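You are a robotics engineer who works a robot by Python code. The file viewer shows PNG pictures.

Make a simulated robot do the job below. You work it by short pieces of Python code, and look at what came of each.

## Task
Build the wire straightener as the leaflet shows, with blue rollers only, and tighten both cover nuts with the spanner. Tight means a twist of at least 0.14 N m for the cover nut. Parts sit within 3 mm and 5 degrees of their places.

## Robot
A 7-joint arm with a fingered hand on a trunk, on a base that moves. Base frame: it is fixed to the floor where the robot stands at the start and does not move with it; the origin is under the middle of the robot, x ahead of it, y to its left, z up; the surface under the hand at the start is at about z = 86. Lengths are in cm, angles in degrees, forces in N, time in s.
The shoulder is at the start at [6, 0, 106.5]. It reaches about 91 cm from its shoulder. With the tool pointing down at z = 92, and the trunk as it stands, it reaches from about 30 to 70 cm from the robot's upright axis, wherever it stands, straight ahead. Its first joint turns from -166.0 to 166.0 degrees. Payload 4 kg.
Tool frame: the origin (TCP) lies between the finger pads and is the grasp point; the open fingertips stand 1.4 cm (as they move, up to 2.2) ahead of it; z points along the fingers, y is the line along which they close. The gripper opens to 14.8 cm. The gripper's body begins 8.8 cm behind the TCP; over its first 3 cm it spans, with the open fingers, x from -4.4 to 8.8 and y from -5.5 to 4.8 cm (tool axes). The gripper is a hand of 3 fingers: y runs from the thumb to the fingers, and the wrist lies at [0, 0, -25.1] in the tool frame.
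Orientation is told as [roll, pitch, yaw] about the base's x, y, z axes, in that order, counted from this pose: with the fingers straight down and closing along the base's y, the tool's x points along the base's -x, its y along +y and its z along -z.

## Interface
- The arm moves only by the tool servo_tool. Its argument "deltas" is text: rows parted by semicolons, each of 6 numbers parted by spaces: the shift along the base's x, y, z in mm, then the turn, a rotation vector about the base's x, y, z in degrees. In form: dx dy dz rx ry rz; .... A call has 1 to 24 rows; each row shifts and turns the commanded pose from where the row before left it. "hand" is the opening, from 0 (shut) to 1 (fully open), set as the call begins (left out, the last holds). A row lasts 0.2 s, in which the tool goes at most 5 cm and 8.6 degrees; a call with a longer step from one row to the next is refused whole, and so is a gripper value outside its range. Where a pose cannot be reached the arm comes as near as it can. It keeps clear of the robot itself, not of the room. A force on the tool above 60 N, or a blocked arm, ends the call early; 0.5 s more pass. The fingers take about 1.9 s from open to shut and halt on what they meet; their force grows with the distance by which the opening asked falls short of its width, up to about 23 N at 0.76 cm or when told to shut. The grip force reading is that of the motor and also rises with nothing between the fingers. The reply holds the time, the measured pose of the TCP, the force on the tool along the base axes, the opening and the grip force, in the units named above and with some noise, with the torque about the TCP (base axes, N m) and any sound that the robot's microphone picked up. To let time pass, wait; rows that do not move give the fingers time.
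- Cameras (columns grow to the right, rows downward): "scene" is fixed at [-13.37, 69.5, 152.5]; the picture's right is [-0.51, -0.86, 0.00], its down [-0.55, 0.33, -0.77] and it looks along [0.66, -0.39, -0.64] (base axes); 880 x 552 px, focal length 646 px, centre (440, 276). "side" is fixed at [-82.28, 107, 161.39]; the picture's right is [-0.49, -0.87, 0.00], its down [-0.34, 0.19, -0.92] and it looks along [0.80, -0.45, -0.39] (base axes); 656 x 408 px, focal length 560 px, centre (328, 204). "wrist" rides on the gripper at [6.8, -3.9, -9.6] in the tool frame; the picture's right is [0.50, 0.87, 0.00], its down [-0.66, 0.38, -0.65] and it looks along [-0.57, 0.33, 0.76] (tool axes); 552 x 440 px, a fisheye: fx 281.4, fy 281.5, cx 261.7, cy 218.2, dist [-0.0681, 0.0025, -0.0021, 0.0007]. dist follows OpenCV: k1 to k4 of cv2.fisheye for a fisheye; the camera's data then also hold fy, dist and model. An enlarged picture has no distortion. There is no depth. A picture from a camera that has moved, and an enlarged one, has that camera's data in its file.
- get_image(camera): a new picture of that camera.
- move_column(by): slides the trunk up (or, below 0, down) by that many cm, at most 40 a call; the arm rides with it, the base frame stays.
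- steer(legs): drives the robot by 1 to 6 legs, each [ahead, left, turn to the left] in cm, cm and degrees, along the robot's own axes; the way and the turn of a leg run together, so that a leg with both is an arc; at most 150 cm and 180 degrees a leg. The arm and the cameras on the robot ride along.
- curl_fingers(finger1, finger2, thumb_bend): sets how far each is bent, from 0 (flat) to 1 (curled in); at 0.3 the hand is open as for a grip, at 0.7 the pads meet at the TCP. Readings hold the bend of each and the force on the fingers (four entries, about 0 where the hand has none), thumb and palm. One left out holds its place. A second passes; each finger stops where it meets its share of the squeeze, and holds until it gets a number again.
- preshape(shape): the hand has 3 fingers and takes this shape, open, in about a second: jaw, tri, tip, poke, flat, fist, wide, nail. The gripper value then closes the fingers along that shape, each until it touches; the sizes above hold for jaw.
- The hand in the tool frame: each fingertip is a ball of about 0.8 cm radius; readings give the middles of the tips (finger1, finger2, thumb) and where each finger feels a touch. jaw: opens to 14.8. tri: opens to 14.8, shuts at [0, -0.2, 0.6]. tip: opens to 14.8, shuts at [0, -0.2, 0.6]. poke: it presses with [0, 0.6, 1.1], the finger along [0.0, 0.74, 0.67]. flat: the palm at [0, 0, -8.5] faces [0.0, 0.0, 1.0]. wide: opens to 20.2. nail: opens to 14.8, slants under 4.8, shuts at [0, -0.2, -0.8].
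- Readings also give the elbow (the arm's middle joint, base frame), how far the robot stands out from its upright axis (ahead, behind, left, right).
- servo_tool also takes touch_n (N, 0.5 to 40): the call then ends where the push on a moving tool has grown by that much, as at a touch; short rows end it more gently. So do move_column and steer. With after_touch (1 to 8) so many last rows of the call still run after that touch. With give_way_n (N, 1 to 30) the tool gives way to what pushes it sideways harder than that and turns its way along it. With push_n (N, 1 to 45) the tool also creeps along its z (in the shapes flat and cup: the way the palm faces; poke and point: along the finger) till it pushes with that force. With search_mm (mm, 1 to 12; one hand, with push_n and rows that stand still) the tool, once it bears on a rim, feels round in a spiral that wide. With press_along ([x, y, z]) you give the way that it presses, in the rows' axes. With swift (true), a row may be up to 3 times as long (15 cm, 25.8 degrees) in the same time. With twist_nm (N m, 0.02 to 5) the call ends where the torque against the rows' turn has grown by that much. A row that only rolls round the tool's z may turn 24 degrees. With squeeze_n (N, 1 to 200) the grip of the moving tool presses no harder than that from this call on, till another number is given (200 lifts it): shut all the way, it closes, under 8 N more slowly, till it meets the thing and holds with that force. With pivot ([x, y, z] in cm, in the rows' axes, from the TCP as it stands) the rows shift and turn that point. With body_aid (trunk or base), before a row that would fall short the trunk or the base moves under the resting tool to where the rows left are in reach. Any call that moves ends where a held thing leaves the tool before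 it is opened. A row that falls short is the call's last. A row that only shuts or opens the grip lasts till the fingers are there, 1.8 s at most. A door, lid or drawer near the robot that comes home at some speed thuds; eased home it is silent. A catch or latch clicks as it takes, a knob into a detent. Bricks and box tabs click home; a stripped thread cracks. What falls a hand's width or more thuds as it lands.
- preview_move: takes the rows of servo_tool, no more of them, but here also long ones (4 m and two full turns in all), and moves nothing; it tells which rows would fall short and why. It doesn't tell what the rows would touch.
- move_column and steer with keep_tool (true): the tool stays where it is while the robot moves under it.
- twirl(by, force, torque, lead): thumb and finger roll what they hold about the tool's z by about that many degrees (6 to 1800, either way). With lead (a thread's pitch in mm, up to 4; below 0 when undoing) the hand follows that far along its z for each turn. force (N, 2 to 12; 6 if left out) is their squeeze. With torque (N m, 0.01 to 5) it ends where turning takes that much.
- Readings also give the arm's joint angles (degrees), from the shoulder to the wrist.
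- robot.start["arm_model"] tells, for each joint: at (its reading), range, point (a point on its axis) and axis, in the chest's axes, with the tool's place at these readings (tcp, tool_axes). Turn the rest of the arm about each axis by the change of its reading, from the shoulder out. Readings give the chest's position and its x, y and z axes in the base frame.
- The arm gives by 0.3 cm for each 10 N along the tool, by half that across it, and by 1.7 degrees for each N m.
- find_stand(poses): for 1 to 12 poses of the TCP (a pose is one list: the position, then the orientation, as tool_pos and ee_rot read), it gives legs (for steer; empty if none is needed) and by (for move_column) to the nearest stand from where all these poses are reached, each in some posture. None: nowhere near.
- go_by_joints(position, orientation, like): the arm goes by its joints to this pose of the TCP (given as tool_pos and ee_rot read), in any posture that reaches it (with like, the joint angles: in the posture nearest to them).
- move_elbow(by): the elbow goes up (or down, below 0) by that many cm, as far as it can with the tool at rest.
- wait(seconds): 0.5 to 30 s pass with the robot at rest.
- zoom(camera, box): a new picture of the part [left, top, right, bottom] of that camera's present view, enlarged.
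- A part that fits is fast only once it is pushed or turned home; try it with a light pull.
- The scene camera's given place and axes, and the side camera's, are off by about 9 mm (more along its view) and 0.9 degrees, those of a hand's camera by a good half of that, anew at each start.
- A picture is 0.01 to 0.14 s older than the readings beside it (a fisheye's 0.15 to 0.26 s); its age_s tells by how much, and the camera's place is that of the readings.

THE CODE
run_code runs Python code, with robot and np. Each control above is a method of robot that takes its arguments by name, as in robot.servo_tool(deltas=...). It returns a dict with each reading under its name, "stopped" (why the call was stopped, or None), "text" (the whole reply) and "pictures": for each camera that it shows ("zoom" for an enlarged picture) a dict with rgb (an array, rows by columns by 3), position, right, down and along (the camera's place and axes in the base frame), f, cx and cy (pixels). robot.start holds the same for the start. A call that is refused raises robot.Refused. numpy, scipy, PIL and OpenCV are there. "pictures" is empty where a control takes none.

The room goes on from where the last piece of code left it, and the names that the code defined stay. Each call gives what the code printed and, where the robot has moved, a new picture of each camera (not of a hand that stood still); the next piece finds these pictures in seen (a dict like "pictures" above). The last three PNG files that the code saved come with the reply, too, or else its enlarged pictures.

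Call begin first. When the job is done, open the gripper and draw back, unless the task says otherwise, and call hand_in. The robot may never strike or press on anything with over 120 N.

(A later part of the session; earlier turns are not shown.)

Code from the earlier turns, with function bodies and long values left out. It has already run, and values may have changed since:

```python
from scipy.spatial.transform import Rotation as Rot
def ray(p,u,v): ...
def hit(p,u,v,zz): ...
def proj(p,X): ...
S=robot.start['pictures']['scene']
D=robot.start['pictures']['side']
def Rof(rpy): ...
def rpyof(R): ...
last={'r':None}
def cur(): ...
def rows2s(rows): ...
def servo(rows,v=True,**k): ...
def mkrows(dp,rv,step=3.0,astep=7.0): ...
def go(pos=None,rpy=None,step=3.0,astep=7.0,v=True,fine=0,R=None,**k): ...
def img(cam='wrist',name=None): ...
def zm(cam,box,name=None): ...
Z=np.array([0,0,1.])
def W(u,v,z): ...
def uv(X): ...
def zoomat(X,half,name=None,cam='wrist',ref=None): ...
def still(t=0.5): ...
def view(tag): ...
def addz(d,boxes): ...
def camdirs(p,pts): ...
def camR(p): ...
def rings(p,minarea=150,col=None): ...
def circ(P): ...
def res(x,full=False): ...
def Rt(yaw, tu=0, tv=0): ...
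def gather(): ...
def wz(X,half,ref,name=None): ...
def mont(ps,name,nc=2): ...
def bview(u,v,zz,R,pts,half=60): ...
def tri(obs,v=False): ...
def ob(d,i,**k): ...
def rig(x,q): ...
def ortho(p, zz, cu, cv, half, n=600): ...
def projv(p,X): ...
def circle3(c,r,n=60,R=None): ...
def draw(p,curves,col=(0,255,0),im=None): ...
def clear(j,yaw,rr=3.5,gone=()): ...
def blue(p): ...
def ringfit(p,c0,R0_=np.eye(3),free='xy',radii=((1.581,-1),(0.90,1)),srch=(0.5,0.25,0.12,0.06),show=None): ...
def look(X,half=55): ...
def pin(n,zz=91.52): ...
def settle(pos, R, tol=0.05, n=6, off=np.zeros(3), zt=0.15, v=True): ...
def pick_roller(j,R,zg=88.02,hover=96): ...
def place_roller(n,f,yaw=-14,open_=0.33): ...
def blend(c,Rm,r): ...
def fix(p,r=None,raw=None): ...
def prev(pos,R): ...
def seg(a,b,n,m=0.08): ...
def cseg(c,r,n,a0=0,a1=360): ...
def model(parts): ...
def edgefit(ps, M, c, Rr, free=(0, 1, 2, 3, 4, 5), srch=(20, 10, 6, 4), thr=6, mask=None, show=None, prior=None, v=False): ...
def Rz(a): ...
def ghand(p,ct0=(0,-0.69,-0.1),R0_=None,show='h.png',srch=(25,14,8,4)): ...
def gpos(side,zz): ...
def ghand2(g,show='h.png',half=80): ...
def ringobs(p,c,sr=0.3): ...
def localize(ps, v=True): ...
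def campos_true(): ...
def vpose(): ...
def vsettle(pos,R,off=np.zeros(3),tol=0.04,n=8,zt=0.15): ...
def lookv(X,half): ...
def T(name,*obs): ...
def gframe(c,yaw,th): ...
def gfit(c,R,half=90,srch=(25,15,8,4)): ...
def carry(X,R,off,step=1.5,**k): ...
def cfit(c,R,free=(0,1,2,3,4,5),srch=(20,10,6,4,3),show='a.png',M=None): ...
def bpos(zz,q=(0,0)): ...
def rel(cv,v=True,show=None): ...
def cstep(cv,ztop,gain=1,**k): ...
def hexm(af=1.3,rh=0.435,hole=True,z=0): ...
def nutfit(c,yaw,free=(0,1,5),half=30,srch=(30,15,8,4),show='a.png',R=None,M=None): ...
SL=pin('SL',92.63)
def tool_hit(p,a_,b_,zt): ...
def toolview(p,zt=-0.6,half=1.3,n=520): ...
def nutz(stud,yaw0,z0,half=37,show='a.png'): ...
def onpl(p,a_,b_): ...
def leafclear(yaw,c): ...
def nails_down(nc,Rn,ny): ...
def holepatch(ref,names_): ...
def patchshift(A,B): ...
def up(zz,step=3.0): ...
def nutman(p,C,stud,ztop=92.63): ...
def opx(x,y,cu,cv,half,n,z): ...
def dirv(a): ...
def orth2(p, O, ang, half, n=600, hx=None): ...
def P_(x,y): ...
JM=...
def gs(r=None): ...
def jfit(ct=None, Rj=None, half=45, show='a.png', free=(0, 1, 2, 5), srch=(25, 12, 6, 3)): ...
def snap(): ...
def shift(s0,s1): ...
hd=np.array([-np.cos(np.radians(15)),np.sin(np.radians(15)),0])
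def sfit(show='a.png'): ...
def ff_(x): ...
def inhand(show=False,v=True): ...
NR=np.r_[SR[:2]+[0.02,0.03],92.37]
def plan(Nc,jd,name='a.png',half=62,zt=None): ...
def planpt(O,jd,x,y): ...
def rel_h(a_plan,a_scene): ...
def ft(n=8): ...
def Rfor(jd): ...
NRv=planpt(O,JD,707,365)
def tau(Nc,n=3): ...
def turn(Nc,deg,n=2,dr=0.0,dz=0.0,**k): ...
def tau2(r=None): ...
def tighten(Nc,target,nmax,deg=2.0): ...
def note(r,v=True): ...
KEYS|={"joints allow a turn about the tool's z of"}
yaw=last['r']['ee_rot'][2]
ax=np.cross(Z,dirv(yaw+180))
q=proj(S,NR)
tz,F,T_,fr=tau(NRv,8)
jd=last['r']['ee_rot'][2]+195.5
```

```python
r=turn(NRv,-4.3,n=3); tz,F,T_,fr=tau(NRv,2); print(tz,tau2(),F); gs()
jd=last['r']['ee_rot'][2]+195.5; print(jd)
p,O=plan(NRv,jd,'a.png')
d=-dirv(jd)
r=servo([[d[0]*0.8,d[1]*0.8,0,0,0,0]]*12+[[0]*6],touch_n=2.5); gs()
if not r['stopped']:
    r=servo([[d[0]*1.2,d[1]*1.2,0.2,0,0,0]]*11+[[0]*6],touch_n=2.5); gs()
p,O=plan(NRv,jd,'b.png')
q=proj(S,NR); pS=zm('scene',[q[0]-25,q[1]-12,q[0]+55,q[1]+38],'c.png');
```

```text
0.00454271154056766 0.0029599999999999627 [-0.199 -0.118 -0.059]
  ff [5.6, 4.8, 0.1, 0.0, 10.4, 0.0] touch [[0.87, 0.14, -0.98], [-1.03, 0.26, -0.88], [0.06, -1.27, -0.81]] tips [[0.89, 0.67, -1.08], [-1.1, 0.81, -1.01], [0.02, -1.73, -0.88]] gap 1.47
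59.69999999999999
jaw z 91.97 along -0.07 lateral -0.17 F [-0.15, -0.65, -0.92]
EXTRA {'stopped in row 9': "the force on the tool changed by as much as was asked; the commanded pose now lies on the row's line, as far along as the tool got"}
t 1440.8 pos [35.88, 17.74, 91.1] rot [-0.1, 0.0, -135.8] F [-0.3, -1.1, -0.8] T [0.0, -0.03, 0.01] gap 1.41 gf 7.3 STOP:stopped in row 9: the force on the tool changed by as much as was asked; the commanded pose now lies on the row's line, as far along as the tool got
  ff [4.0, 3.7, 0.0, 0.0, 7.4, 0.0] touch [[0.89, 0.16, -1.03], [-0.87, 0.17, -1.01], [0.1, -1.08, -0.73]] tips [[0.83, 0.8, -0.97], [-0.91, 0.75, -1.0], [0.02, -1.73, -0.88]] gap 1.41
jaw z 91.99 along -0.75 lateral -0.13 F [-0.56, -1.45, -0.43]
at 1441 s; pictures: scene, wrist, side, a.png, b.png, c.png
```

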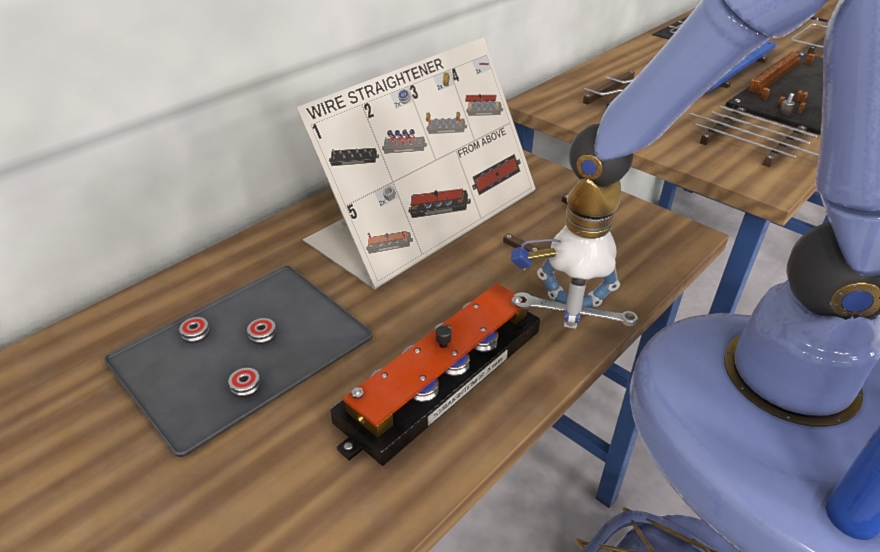

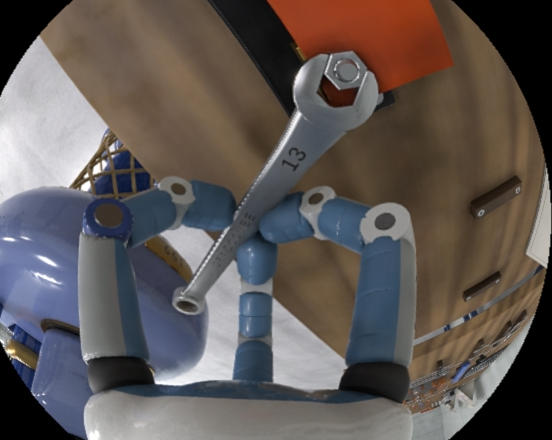

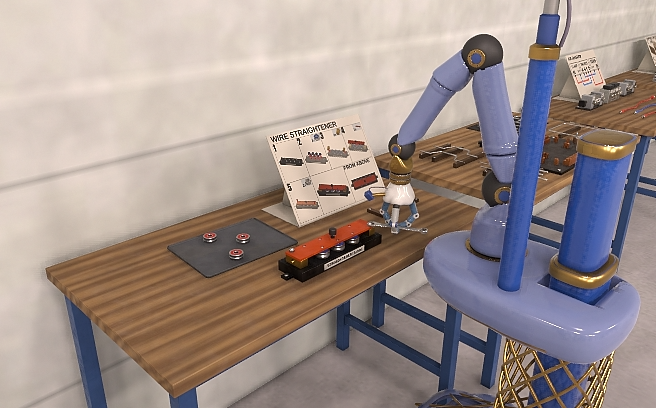

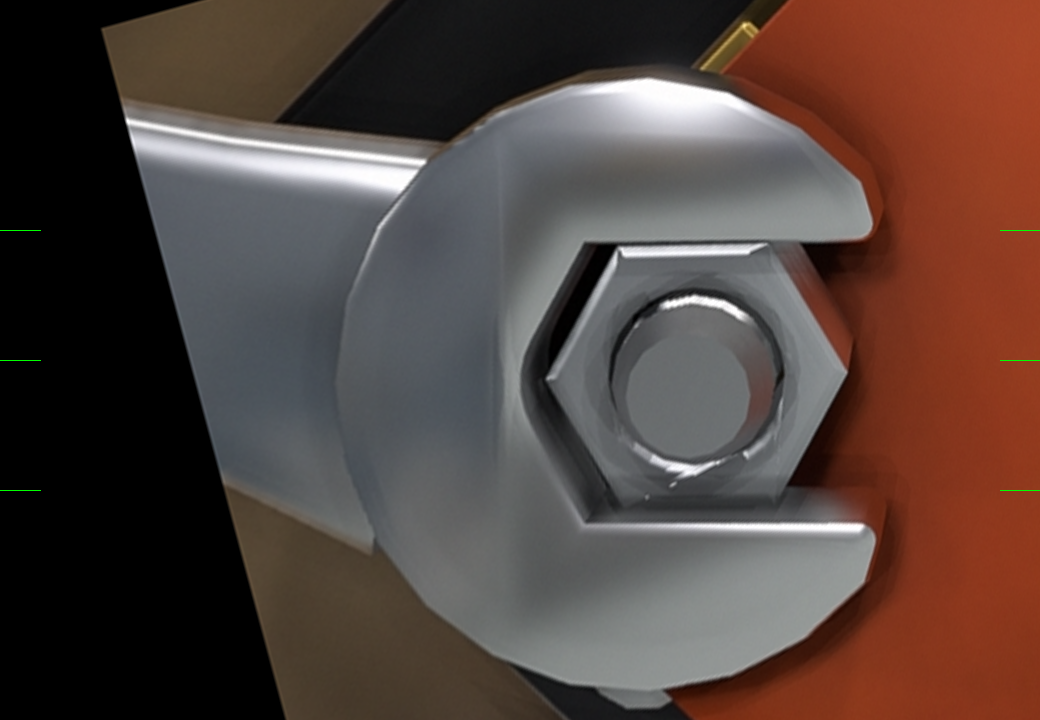

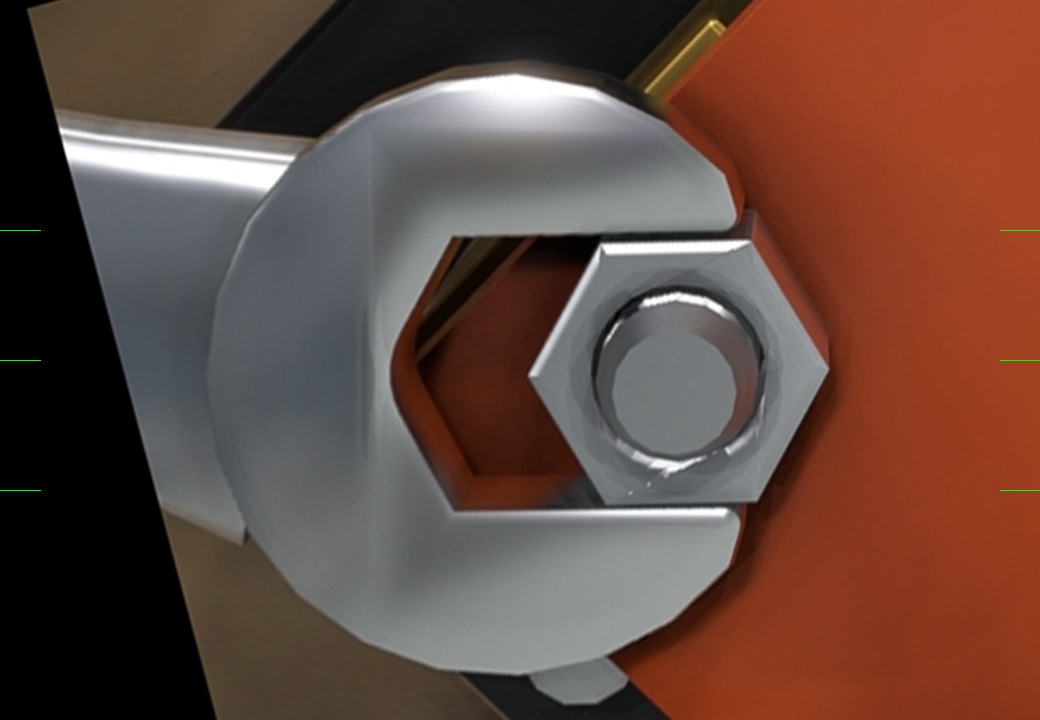

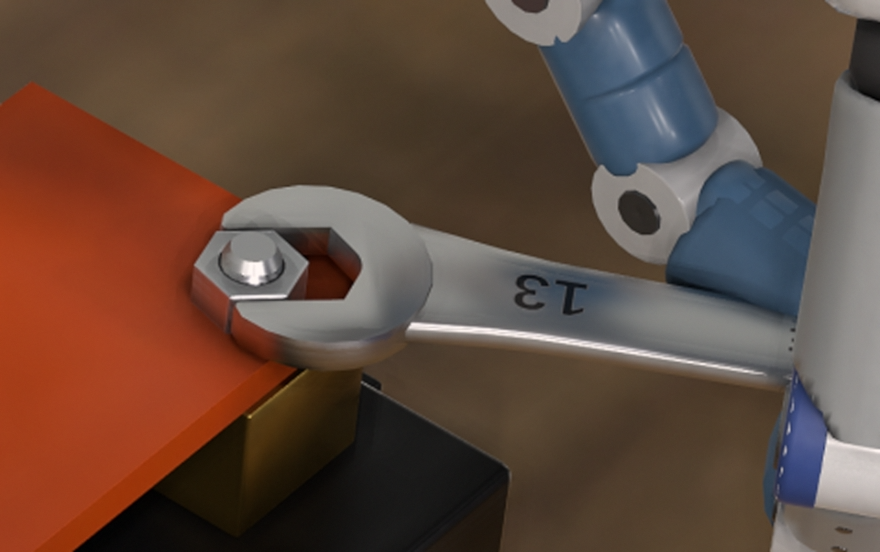

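```python
r=servo([[d[0]*1.0,d[1]*1.0,0.15,0,0,0]]*15+[[0]*6],touch_n=3.5); gs()
p,O=plan(NRv,jd,'b.png')
q=proj(S,NR); pS=zm('scene',[q[0]-25,q[1]-12,q[0]+55,q[1]+38],'c.png');
```

```text
t 1444.7 pos [35.24, 16.57, 91.11] rot [-0.1, 0.1, -135.8] F [0.2, 0.2, -0.6] T [0.0, 0.0, -0.03] gap 1.4 gf 5.8 
  ff [3.5, 3.5, 0.1, 0.0, 6.9, 0.1] touch [[0.89, 0.16, -0.92], [-0.92, 0.24, -1.03], [-0.02, -1.1, -0.86]] tips [[0.83, 0.8, -0.97], [-0.91, 0.75, -1.0], [0.03, -1.71, -0.73]] gap 1.4
jaw z 91.98 along -2.08 lateral -0.16 F [0.0, 0.02, -1.08]
at 1445 s; pictures: scene, wrist, side, b.png, c.png
```

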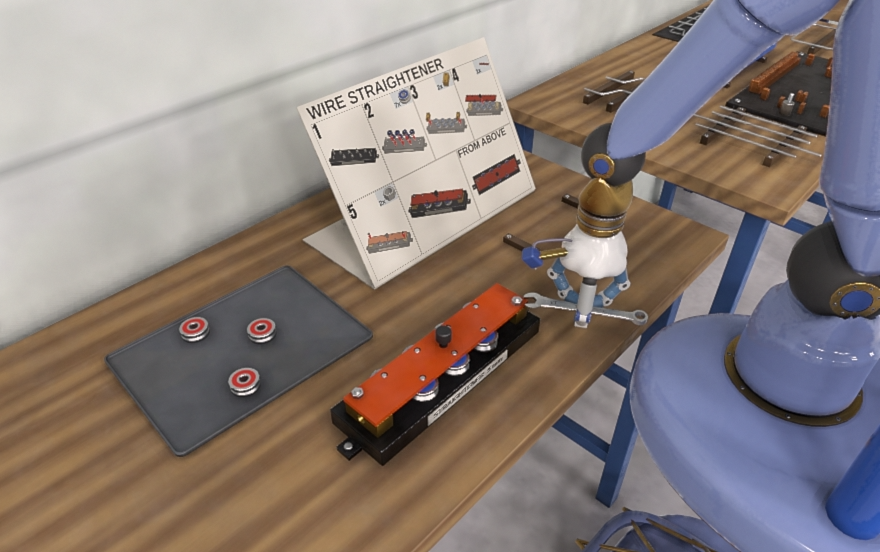

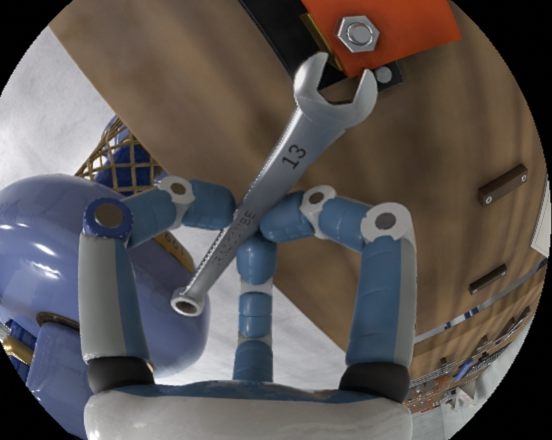

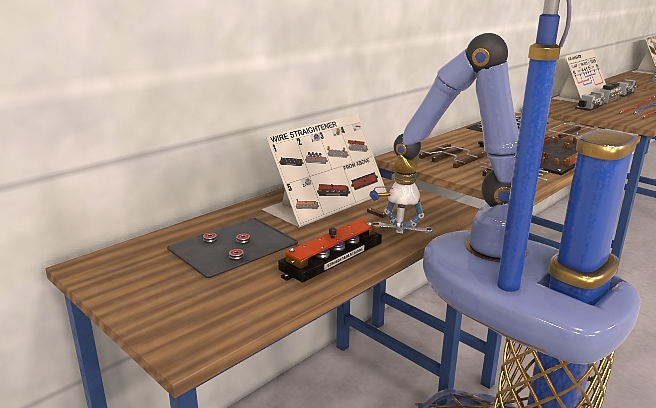

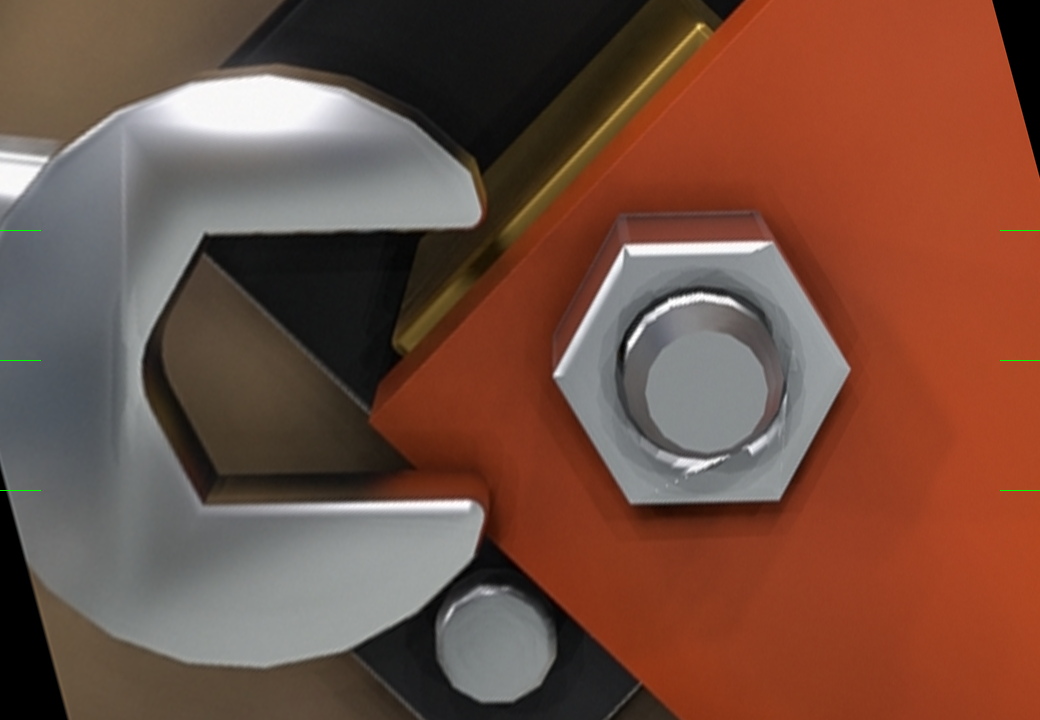

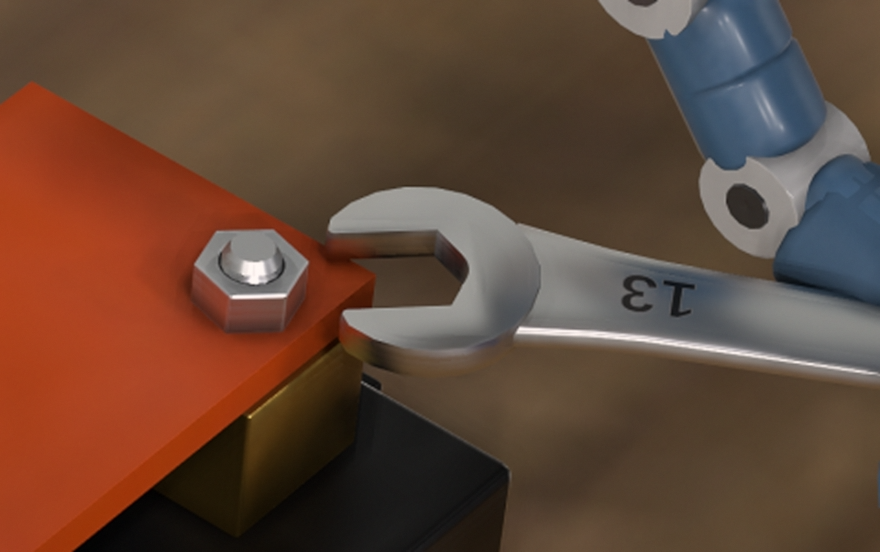

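```python
dqs=[np.array(sc)-proj(pS,planpt(O,jd,*pl_)) for pl_,sc in (((624,246),(286,298)),((553,376),(308,261)),((773,241),(230,298)),((850,370),(193,263)))]
print(dqs); dq=np.mean(dqs,0)
XS=[]
for pl_,sc in (((206,234),(452,305)),((203,503),(437,230))):
    X=planpt(O,jd,*pl_); Xt,e=tri([(p,tuple(proj(p,X))),(pS,tuple(np.array(sc)-dq))]); print(Xt,e); XS.append(Xt)
Rc=p['Rtool']; c=(XS[0]+XS[1])/2+0.385*dirv(jd+1)
gripz=(p['ptool']+Rc@np.array([0,-0.45,-0.9]))[2]; pitch=np.degrees((c[2]-0.3-gripz)/7.4); print('pitch (jaw up +)',pitch)
ax=np.cross(Z,dirv(jd-15))
g=edgefit(p,JM,c,Rot.from_rotvec(-pitch*ax,degrees=True).as_matrix()@Rz(jd+0.8),free=(0,1,5),srch=(6,3),thr=10,show='a.png')
print(g['yaw'],g['inl'],g['c']-c)
last['ct']=Rc.T@(c-p['ptool']); last['Rj']=Rc.T@Rot.from_rotvec(-pitch*ax,degrees=True).as_matrix()@Rz(jd+0.8); print(last['ct'])
p0,_=cur(); go(p0+[0,0,1.5]+d*0.5,step=0.5,v=False); go(np.r_[p0[:2]+[5,0],96.5],step=1.2)
print(uv(cur()[0]))
for y in (-80,-25):
    r=go(R=Rt(y),astep=4); gs()
```

```text
[array([-19.999, 136.055]), array([-20.05 , 132.018]), array([-18.528, 134.495]), array([-20.954, 131.939])]
[39.139 22.246 92.214] [0.018, 0.018]
[40.278 21.621 92.383] [0.001, 0.001]
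pitch (jaw up +) 0.0008503202803278681
60.13017609473689 53 [ 0.006 -0.012  0.   ]
[ 7.305 -0.79  -1.188]
t 1448.0 pos [40.37, 16.69, 96.51] rot [-0.1, 0.0, -135.8] F [0.4, -0.3, -1.1] T [-0.02, 0.01, 0.03] gap 1.39 gf 5.3 
[43.362  5.295 96.51 ]
t 1451.2 pos [40.36, 16.69, 96.49] rot [0.1, -0.1, -79.8] F [0.1, 0.0, -1.3] T [-0.02, -0.02, -0.04] gap 1.39 gf 5.5 
  ff [3.3, 3.3, 0.0, 0.0, 6.6, 0.0] touch [[0.87, 0.18, -0.93], [-0.91, 0.26, -0.95], [0.03, -1.15, -0.78]] tips [[0.83, 0.8, -0.97], [-0.91, 0.75, -1.0], [0.03, -1.71, -0.73]] gap 1.39
t 1454.3 pos [40.15, 16.81, 96.41] rot [0.0, 0.2, -24.8] F [-0.9, 0.2, -0.3] T [0.0, 0.01, -0.03] gap 1.39 gf 5.2 
  ff [3.1, 3.4, 0.1, 0.0, 6.6, 0.1] touch [[0.9, 0.15, -0.93], [-0.9, 0.26, -0.97], [0.0, -1.05, -0.83]] tips [[0.83, 0.8, -0.97], [-0.91, 0.75, -1.0], [0.03, -1.71, -0.73]] gap 1.39
at 1454 s; pictures: scene, wrist, side, a.png
```

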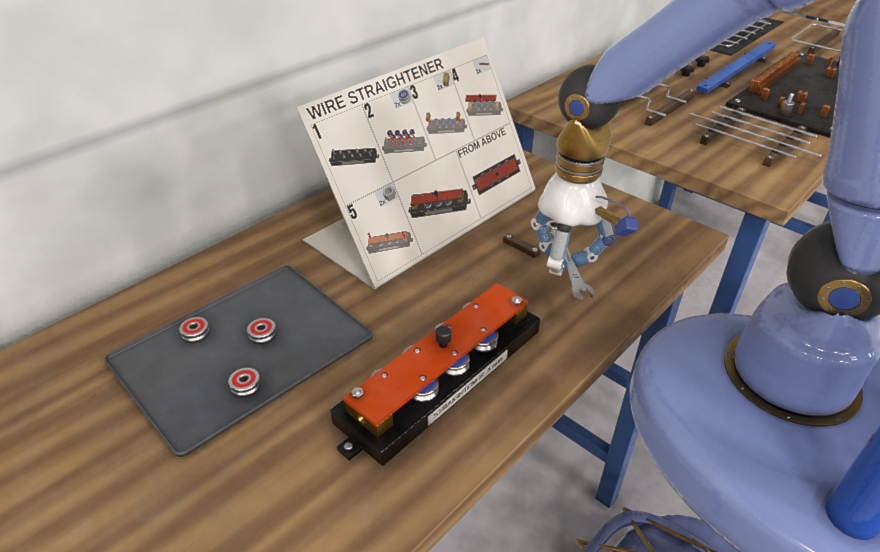

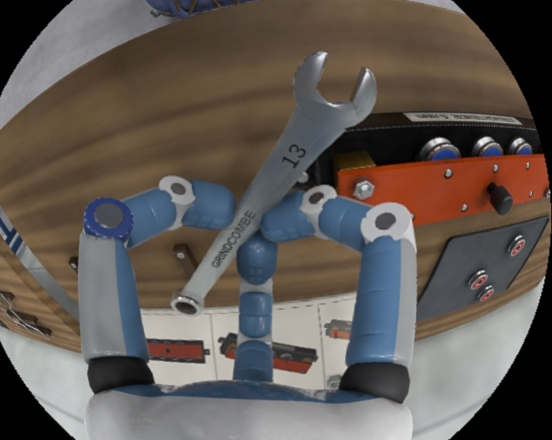

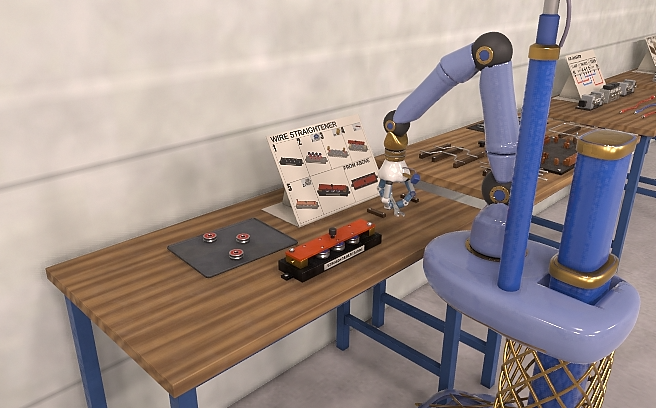

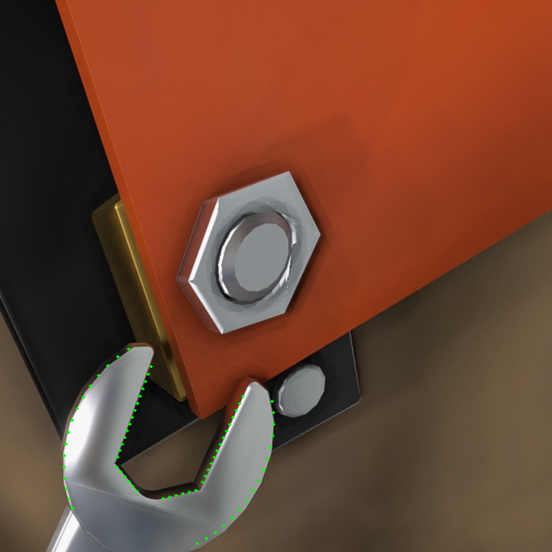

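```python
gj,gr=inhand(True); gs()
print('ring pitch',np.degrees(np.arcsin((gr['R']@hd)[2])))
gj,gr=inhand(False); gs()
zm('wrist',[200,180,290,270],'c.png');
```

```text
t 1454.8 jaw [ 7.3   -0.782 -1.188] 35 px [338.4  87.3] | ring [-7.935 -0.425 -1.354] 35 px [186.  308.5] roll -5.5
  ff [3.2, 3.2, 0.0, 0.0, 6.5, 0.0] touch [[0.85, 0.2, -0.85], [-0.89, 0.13, -0.92], [0.01, -1.11, -0.74]] tips [[0.83, 0.8, -0.97], [-0.91, 0.75, -1.0], [0.03, -1.71, -0.73]] gap 1.39
ring pitch 0.9353012561983157
t 1455.3 jaw [ 7.3   -0.782 -1.188] 36 px [338.3  87.3] | ring [-7.95  -0.428 -1.342] 34 px [185.9 308.4] roll -5.6
  ff [3.3, 3.4, 0.0, 0.1, 6.5, 0.0] touch [[0.91, 0.21, -0.9], [-0.91, 0.15, -0.91], [-0.04, -1.07, -0.79]] tips [[0.83, 0.8, -0.97], [-0.91, 0.75, -1.0], [0.03, -1.71, -0.73]] gap 1.39
at 1455 s; pictures: scene, wrist, side, a.png, b.png, c.png
```

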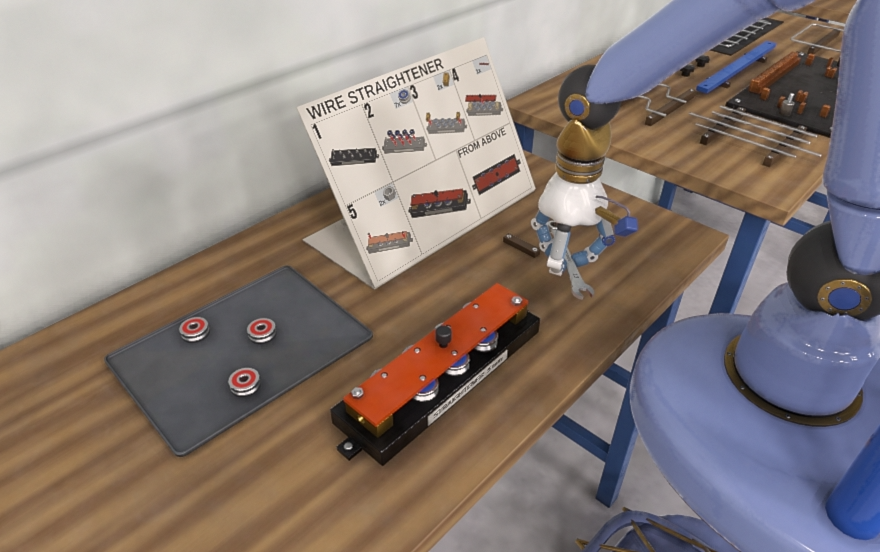

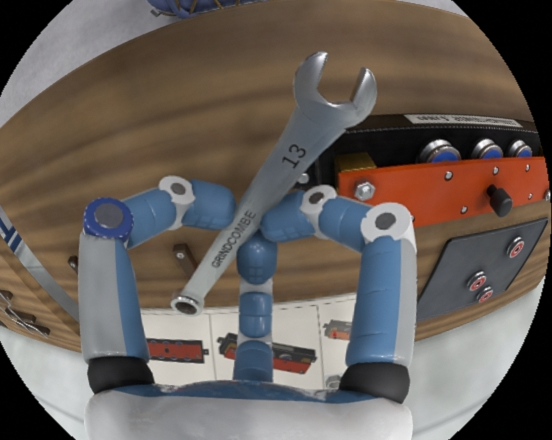

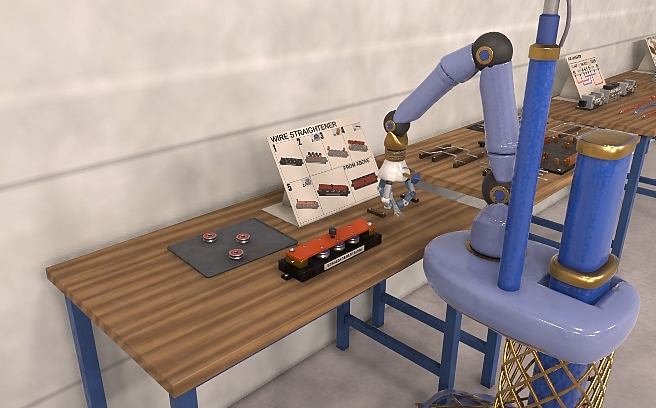

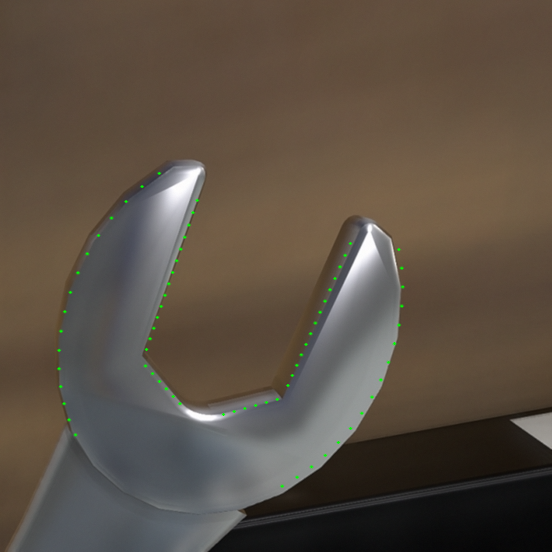

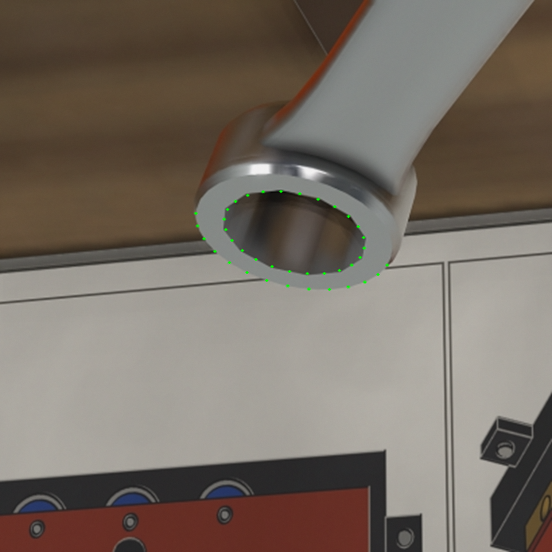

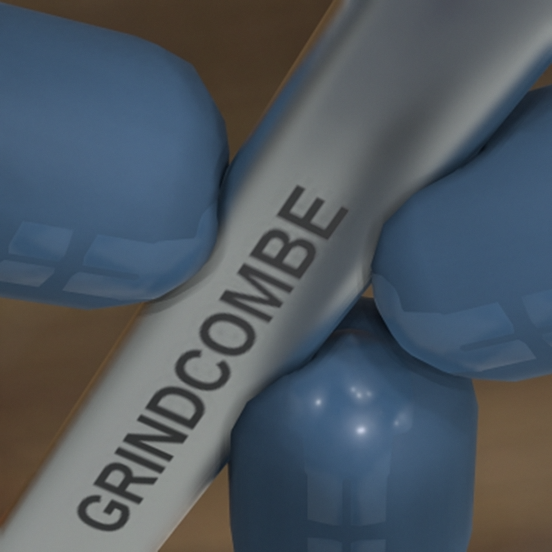

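```python
last['Rj']=last['Rj']@Rot.from_rotvec(5.0*hd,degrees=True).as_matrix()
NL=np.r_[SL[:2],92.37]; JD=-68.2; Rw=Rfor(JD)
tgt=NL-2.6*dirv(JD)+[0,0,2.0]-Rw@last['ct']; print(tgt)
r=go(R=Rt(20),astep=4)
r=go(W(47,26,97),R=Rt(55),step=1.5,astep=3); gs()
print(prev(tgt+[0,0,2.5],Rw), prev(tgt-[0,0,2],Rw))
r=go(np.r_[tgt[:2],96.5],R=Rw,step=1.5,astep=3); gs(); print(r['joint angles'])
r=go(tgt,R=Rw,step=0.8); gs()
gj,gr=inhand(True)
```

```text
[34.682 60.663 93.119]
t 1458.2 pos [40.17, 16.85, 96.46] rot [-0.2, -0.2, 20.3] F [0.0, -0.4, -0.9] T [-0.01, -0.02, 0.02] gap 1.39 gf 5.8 
t 1461.4 pos [38.49, 37.29, 97.02] rot [-0.2, -0.1, 54.7] F [0.3, -1.4, -1.5] T [-0.01, 0.04, -0.04] gap 1.39 gf 5.3 
  ff [3.1, 3.3, 0.0, 0.1, 6.7, 0.0] touch [[0.89, 0.15, -0.9], [-0.86, 0.23, -0.88], [0.03, -1.1, -0.81]] tips [[0.83, 0.8, -0.97], [-0.91, 0.75, -1.0], [0.03, -1.71, -0.73]] gap 1.39
every row is in reach every row is in reach
t 1465.1 pos [34.65, 60.71, 96.6] rot [-4.9, 0.3, 95.7] F [-0.1, 0.1, -1.7] T [0.0, 0.01, 0.02] gap 1.41 gf 5.8 
  ff [3.2, 3.2, 0.1, 0.1, 6.4, 0.0] touch [[0.88, 0.25, -0.93], [-0.92, 0.21, -0.86], [-0.04, -1.13, -0.78]] tips [[0.83, 0.8, -0.97], [-0.91, 0.75, -1.0], [0.03, -1.71, -0.73]] gap 1.41
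[-47.3, 53.9, 16.3, 52.9, -18.4, 73.4, -108.3]
t 1466.5 pos [34.64, 60.79, 93.12] rot [-4.9, 0.2, 95.6] F [-0.4, 0.5, 0.2] T [-0.04, -0.02, -0.02] gap 1.41 gf 5.3 
  ff [3.2, 3.3, 0.0, 0.0, 6.4, 0.1] touch [[0.91, 0.14, -0.91], [-0.92, 0.2, -0.94], [-0.03, -1.13, -0.79]] tips [[0.83, 0.8, -0.97], [-0.91, 0.75, -1.0], [0.03, -1.71, -0.73]] gap 1.41
t 1467.0 jaw [ 7.325 -0.79  -1.188] 38 px [338.6  86.7] | ring [-7.963 -0.465 -1.412] 33 px [185.2 309.2] roll -1.2
at 1467 s; pictures: scene, wrist, side, a.png, b.png
```

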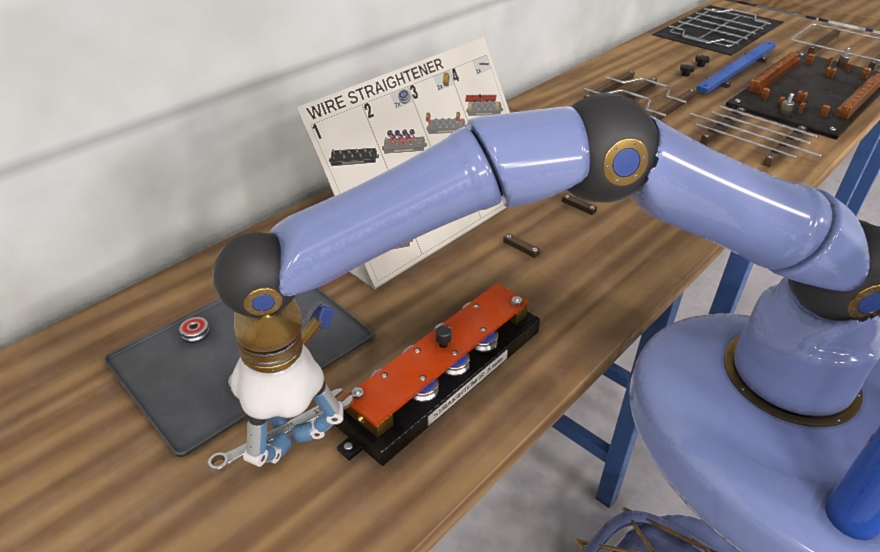

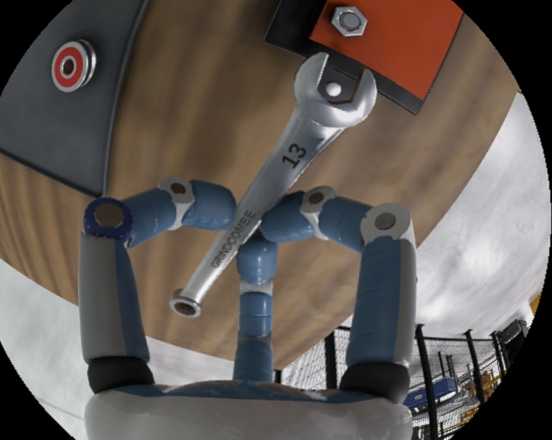

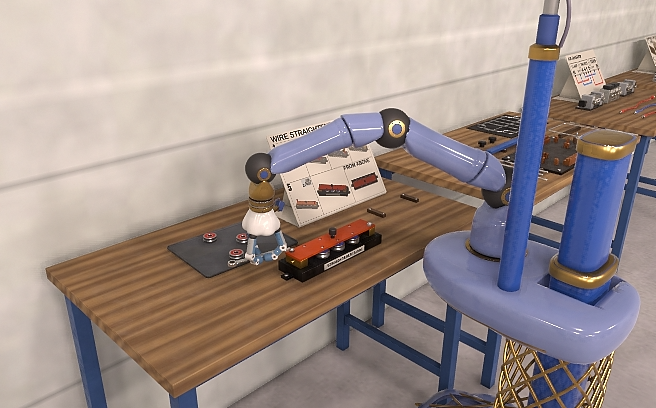

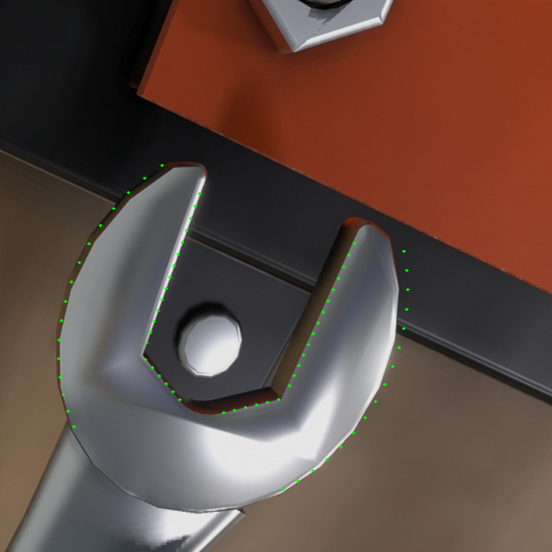

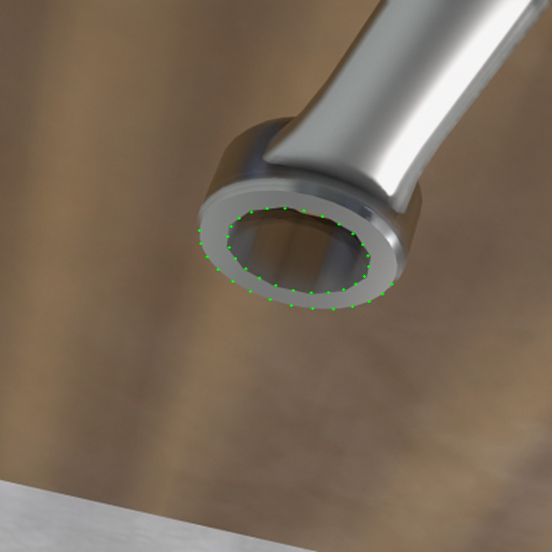

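```python
carry(NL-2.25*dirv(JD)+[0,0,0.7],Rw,last['ct'],step=0.5)
settle(NL-2.2*dirv(JD)+[0,0,0.25],Rw,off=last['ct'],tol=0.05,zt=0.05)
p,O=plan(NL,JD)
q=proj(D,NL); pD=zm('side',[q[0]-30,q[1]-10,q[0]+22,q[1]+22],'b.png')
q=proj(S,NL); pS=zm('scene',[q[0]-45,q[1]-12,q[0]+25,q[1]+32],'c.png');
```

```text
t 1467.9 pos [35.06, 60.47, 91.68] rot [-5.1, -0.3, 95.6] F [0.4, -1.2, -1.3] T [-0.01, 0.0, 0.0] gap 1.41 gf 4.9 
settled err [0.019 0.031 0.068] rot [-4.6, -0.2, 95.7] n 5
jaw z 92.57 along -2.19 lateral -0.00 F [-0.03, 0.29, -0.72]
at 1472 s; pictures: scene, wrist, side, a.png, b.png, c.png
```

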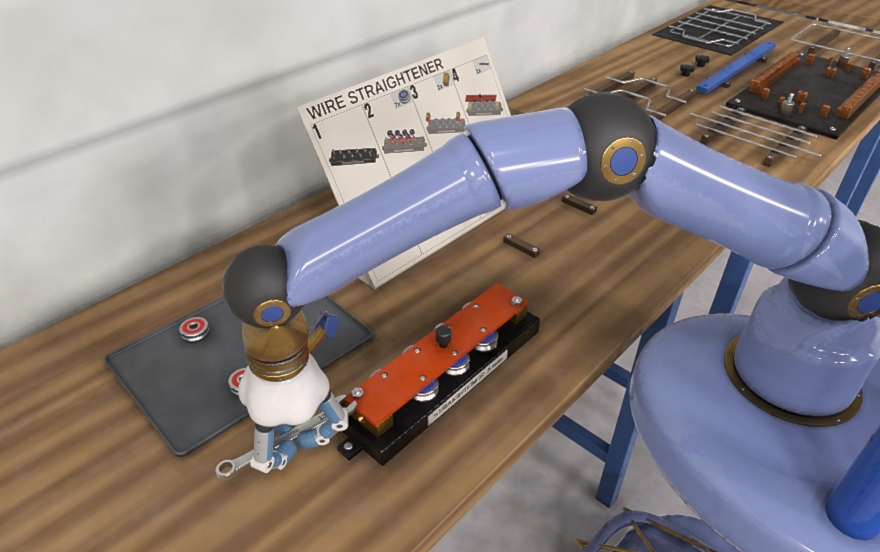

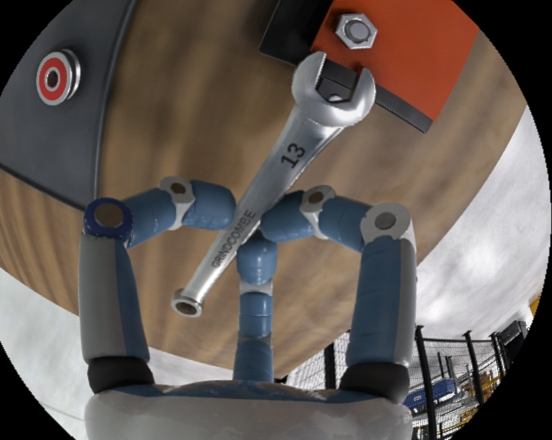

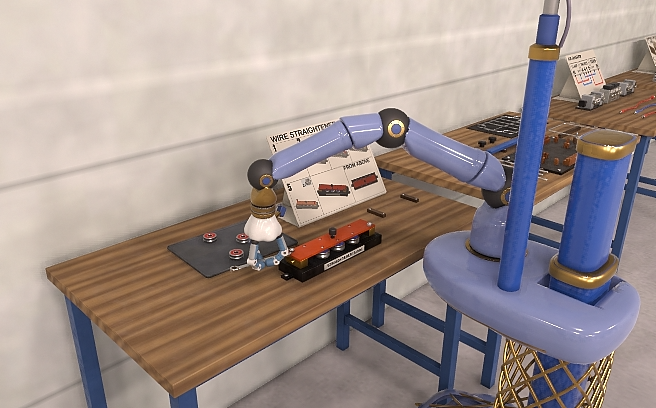

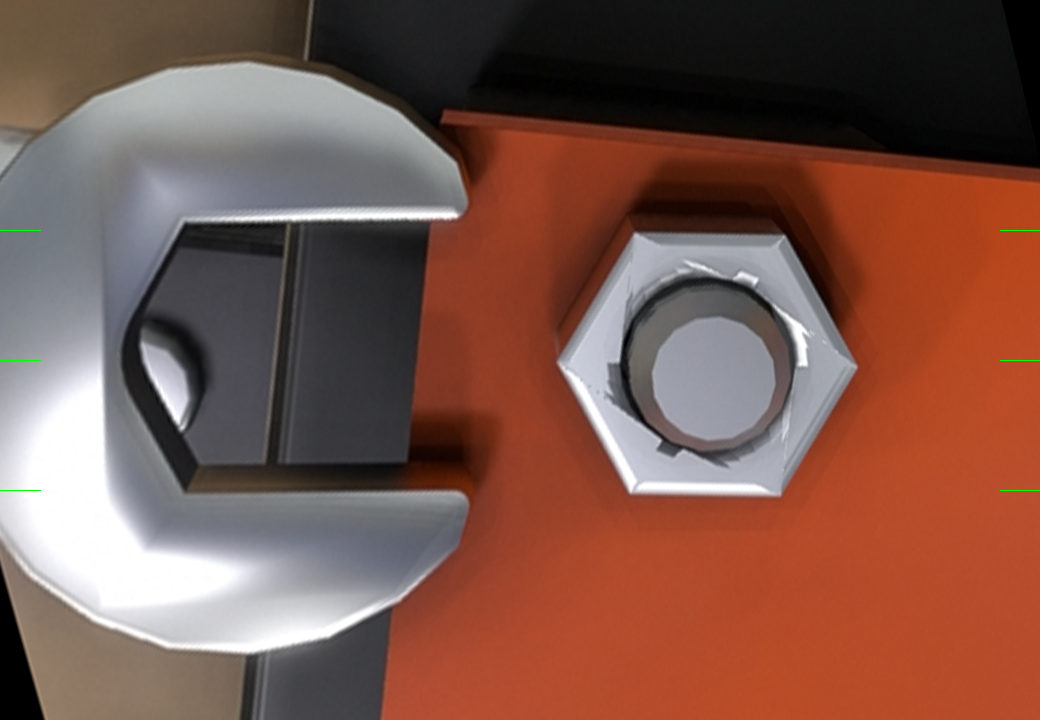

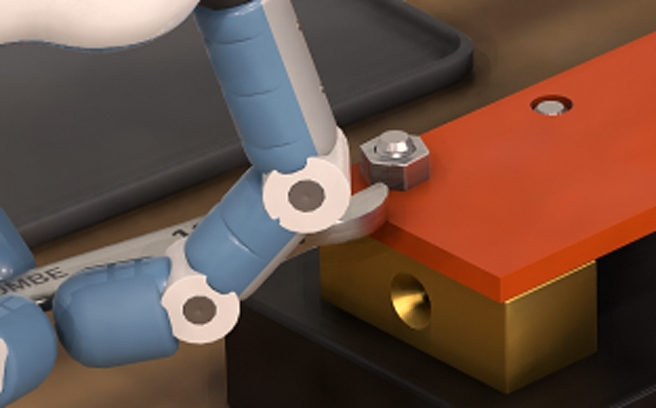

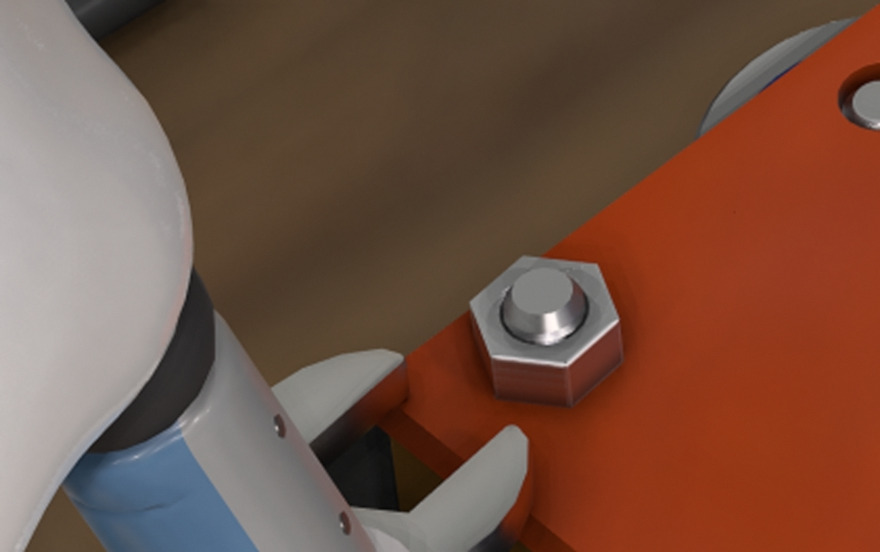

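```python
dqs=[np.array(sc)-proj(pS,planpt(O,JD,*pl_)) for pl_,sc in (((633,233),(470,305)),((557,364),(492,358)),((632,494),(568,364)),((781,495),(620,317)),((857,366),(598,264)))]
print(np.round(dqs,1)); dq=np.mean(dqs,0)
for pl_,sc in (((460,218),(402,360)),((464,492),(511,427)),((187,491),(409,512))):
    X=planpt(O,JD,*pl_); Xt,e=tri([(p,tuple(proj(p,X))),(pS,tuple(np.array(sc)-dq))]); print(Xt,e)
NLv=planpt(O,JD,707,364); print(NLv,NL)
F0,T0,sF,sT=ft(8); print(F0,T0); gs()
```

```text
[[-24.7 164.4]
 [-25.  162.5]
 [-24.8 160.8]
 [-25.4 160.1]
 [-25.1 161. ]]
[37.234 52.428 92.288] [0.01, 0.01]
[35.948 51.882 92.264] [0.002, 0.002]
[35.45  53.18  92.315] [0.004, 0.004]
[37.026 51.003 92.37 ] [37.031 51.043 92.37 ]
[ 0.015 -0.045 -0.66 ] [-0.007 -0.009  0.006]
  ff [3.7, 3.3, 0.0, 0.1, 6.9, 0.0] touch [[0.89, 0.16, -0.85], [-0.91, 0.17, -1.01], [-0.04, -1.14, -0.74]] tips [[0.83, 0.8, -0.97], [-0.91, 0.75, -1.0], [0.03, -1.71, -0.73]] gap 1.39
at 1476 s; pictures: scene, wrist, side
```

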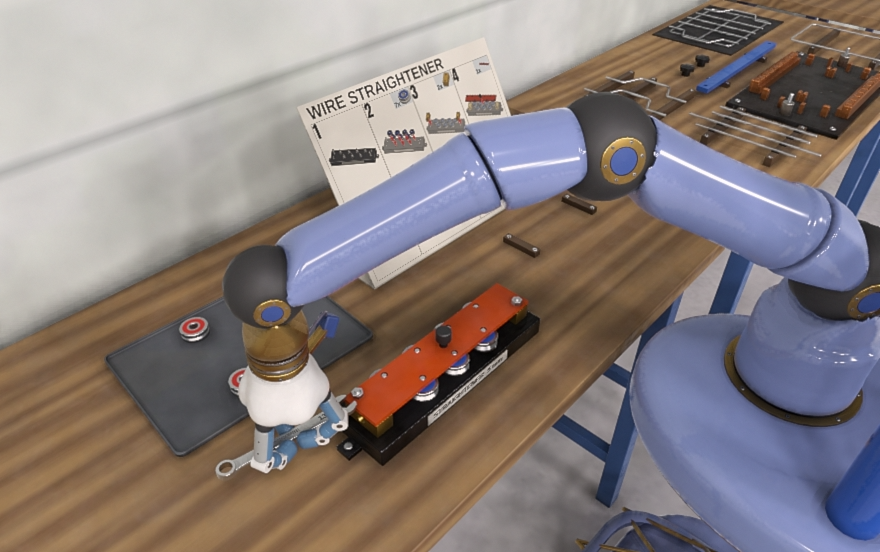

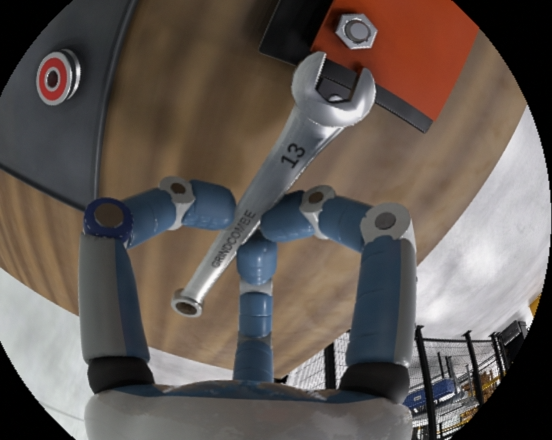

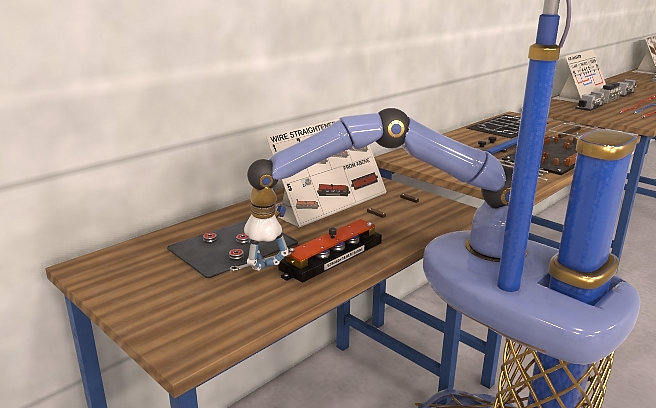

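```python
d=dirv(JD); e=-0.025*dirv(JD+90)
r=servo([[d[0]*0.7+e[0],d[1]*0.7+e[1],0.07,0,0,0]]*10+[[0]*6],touch_n=2.2); gs()
p,O=plan(NLv,JD,'a.png')
```

```text
t 1478.0 pos [35.07, 59.61, 91.42] rot [-4.6, -0.2, 95.7] F [0.1, 0.8, -0.6] T [-0.02, -0.02, 0.0] gap 1.39 gf 5.1 
  ff [3.6, 3.3, 0.1, 0.0, 6.9, 0.0] touch [[0.93, 0.16, -0.86], [-0.84, 0.22, -1.0], [0.04, -1.13, -0.81]] tips [[0.83, 0.8, -0.97], [-0.91, 0.75, -1.0], [0.03, -1.71, -0.73]] gap 1.39
jaw z 92.65 along -1.47 lateral -0.00 F [0.37, -0.09, -0.74]
at 1478 s; pictures: scene, wrist, side, a.png
```

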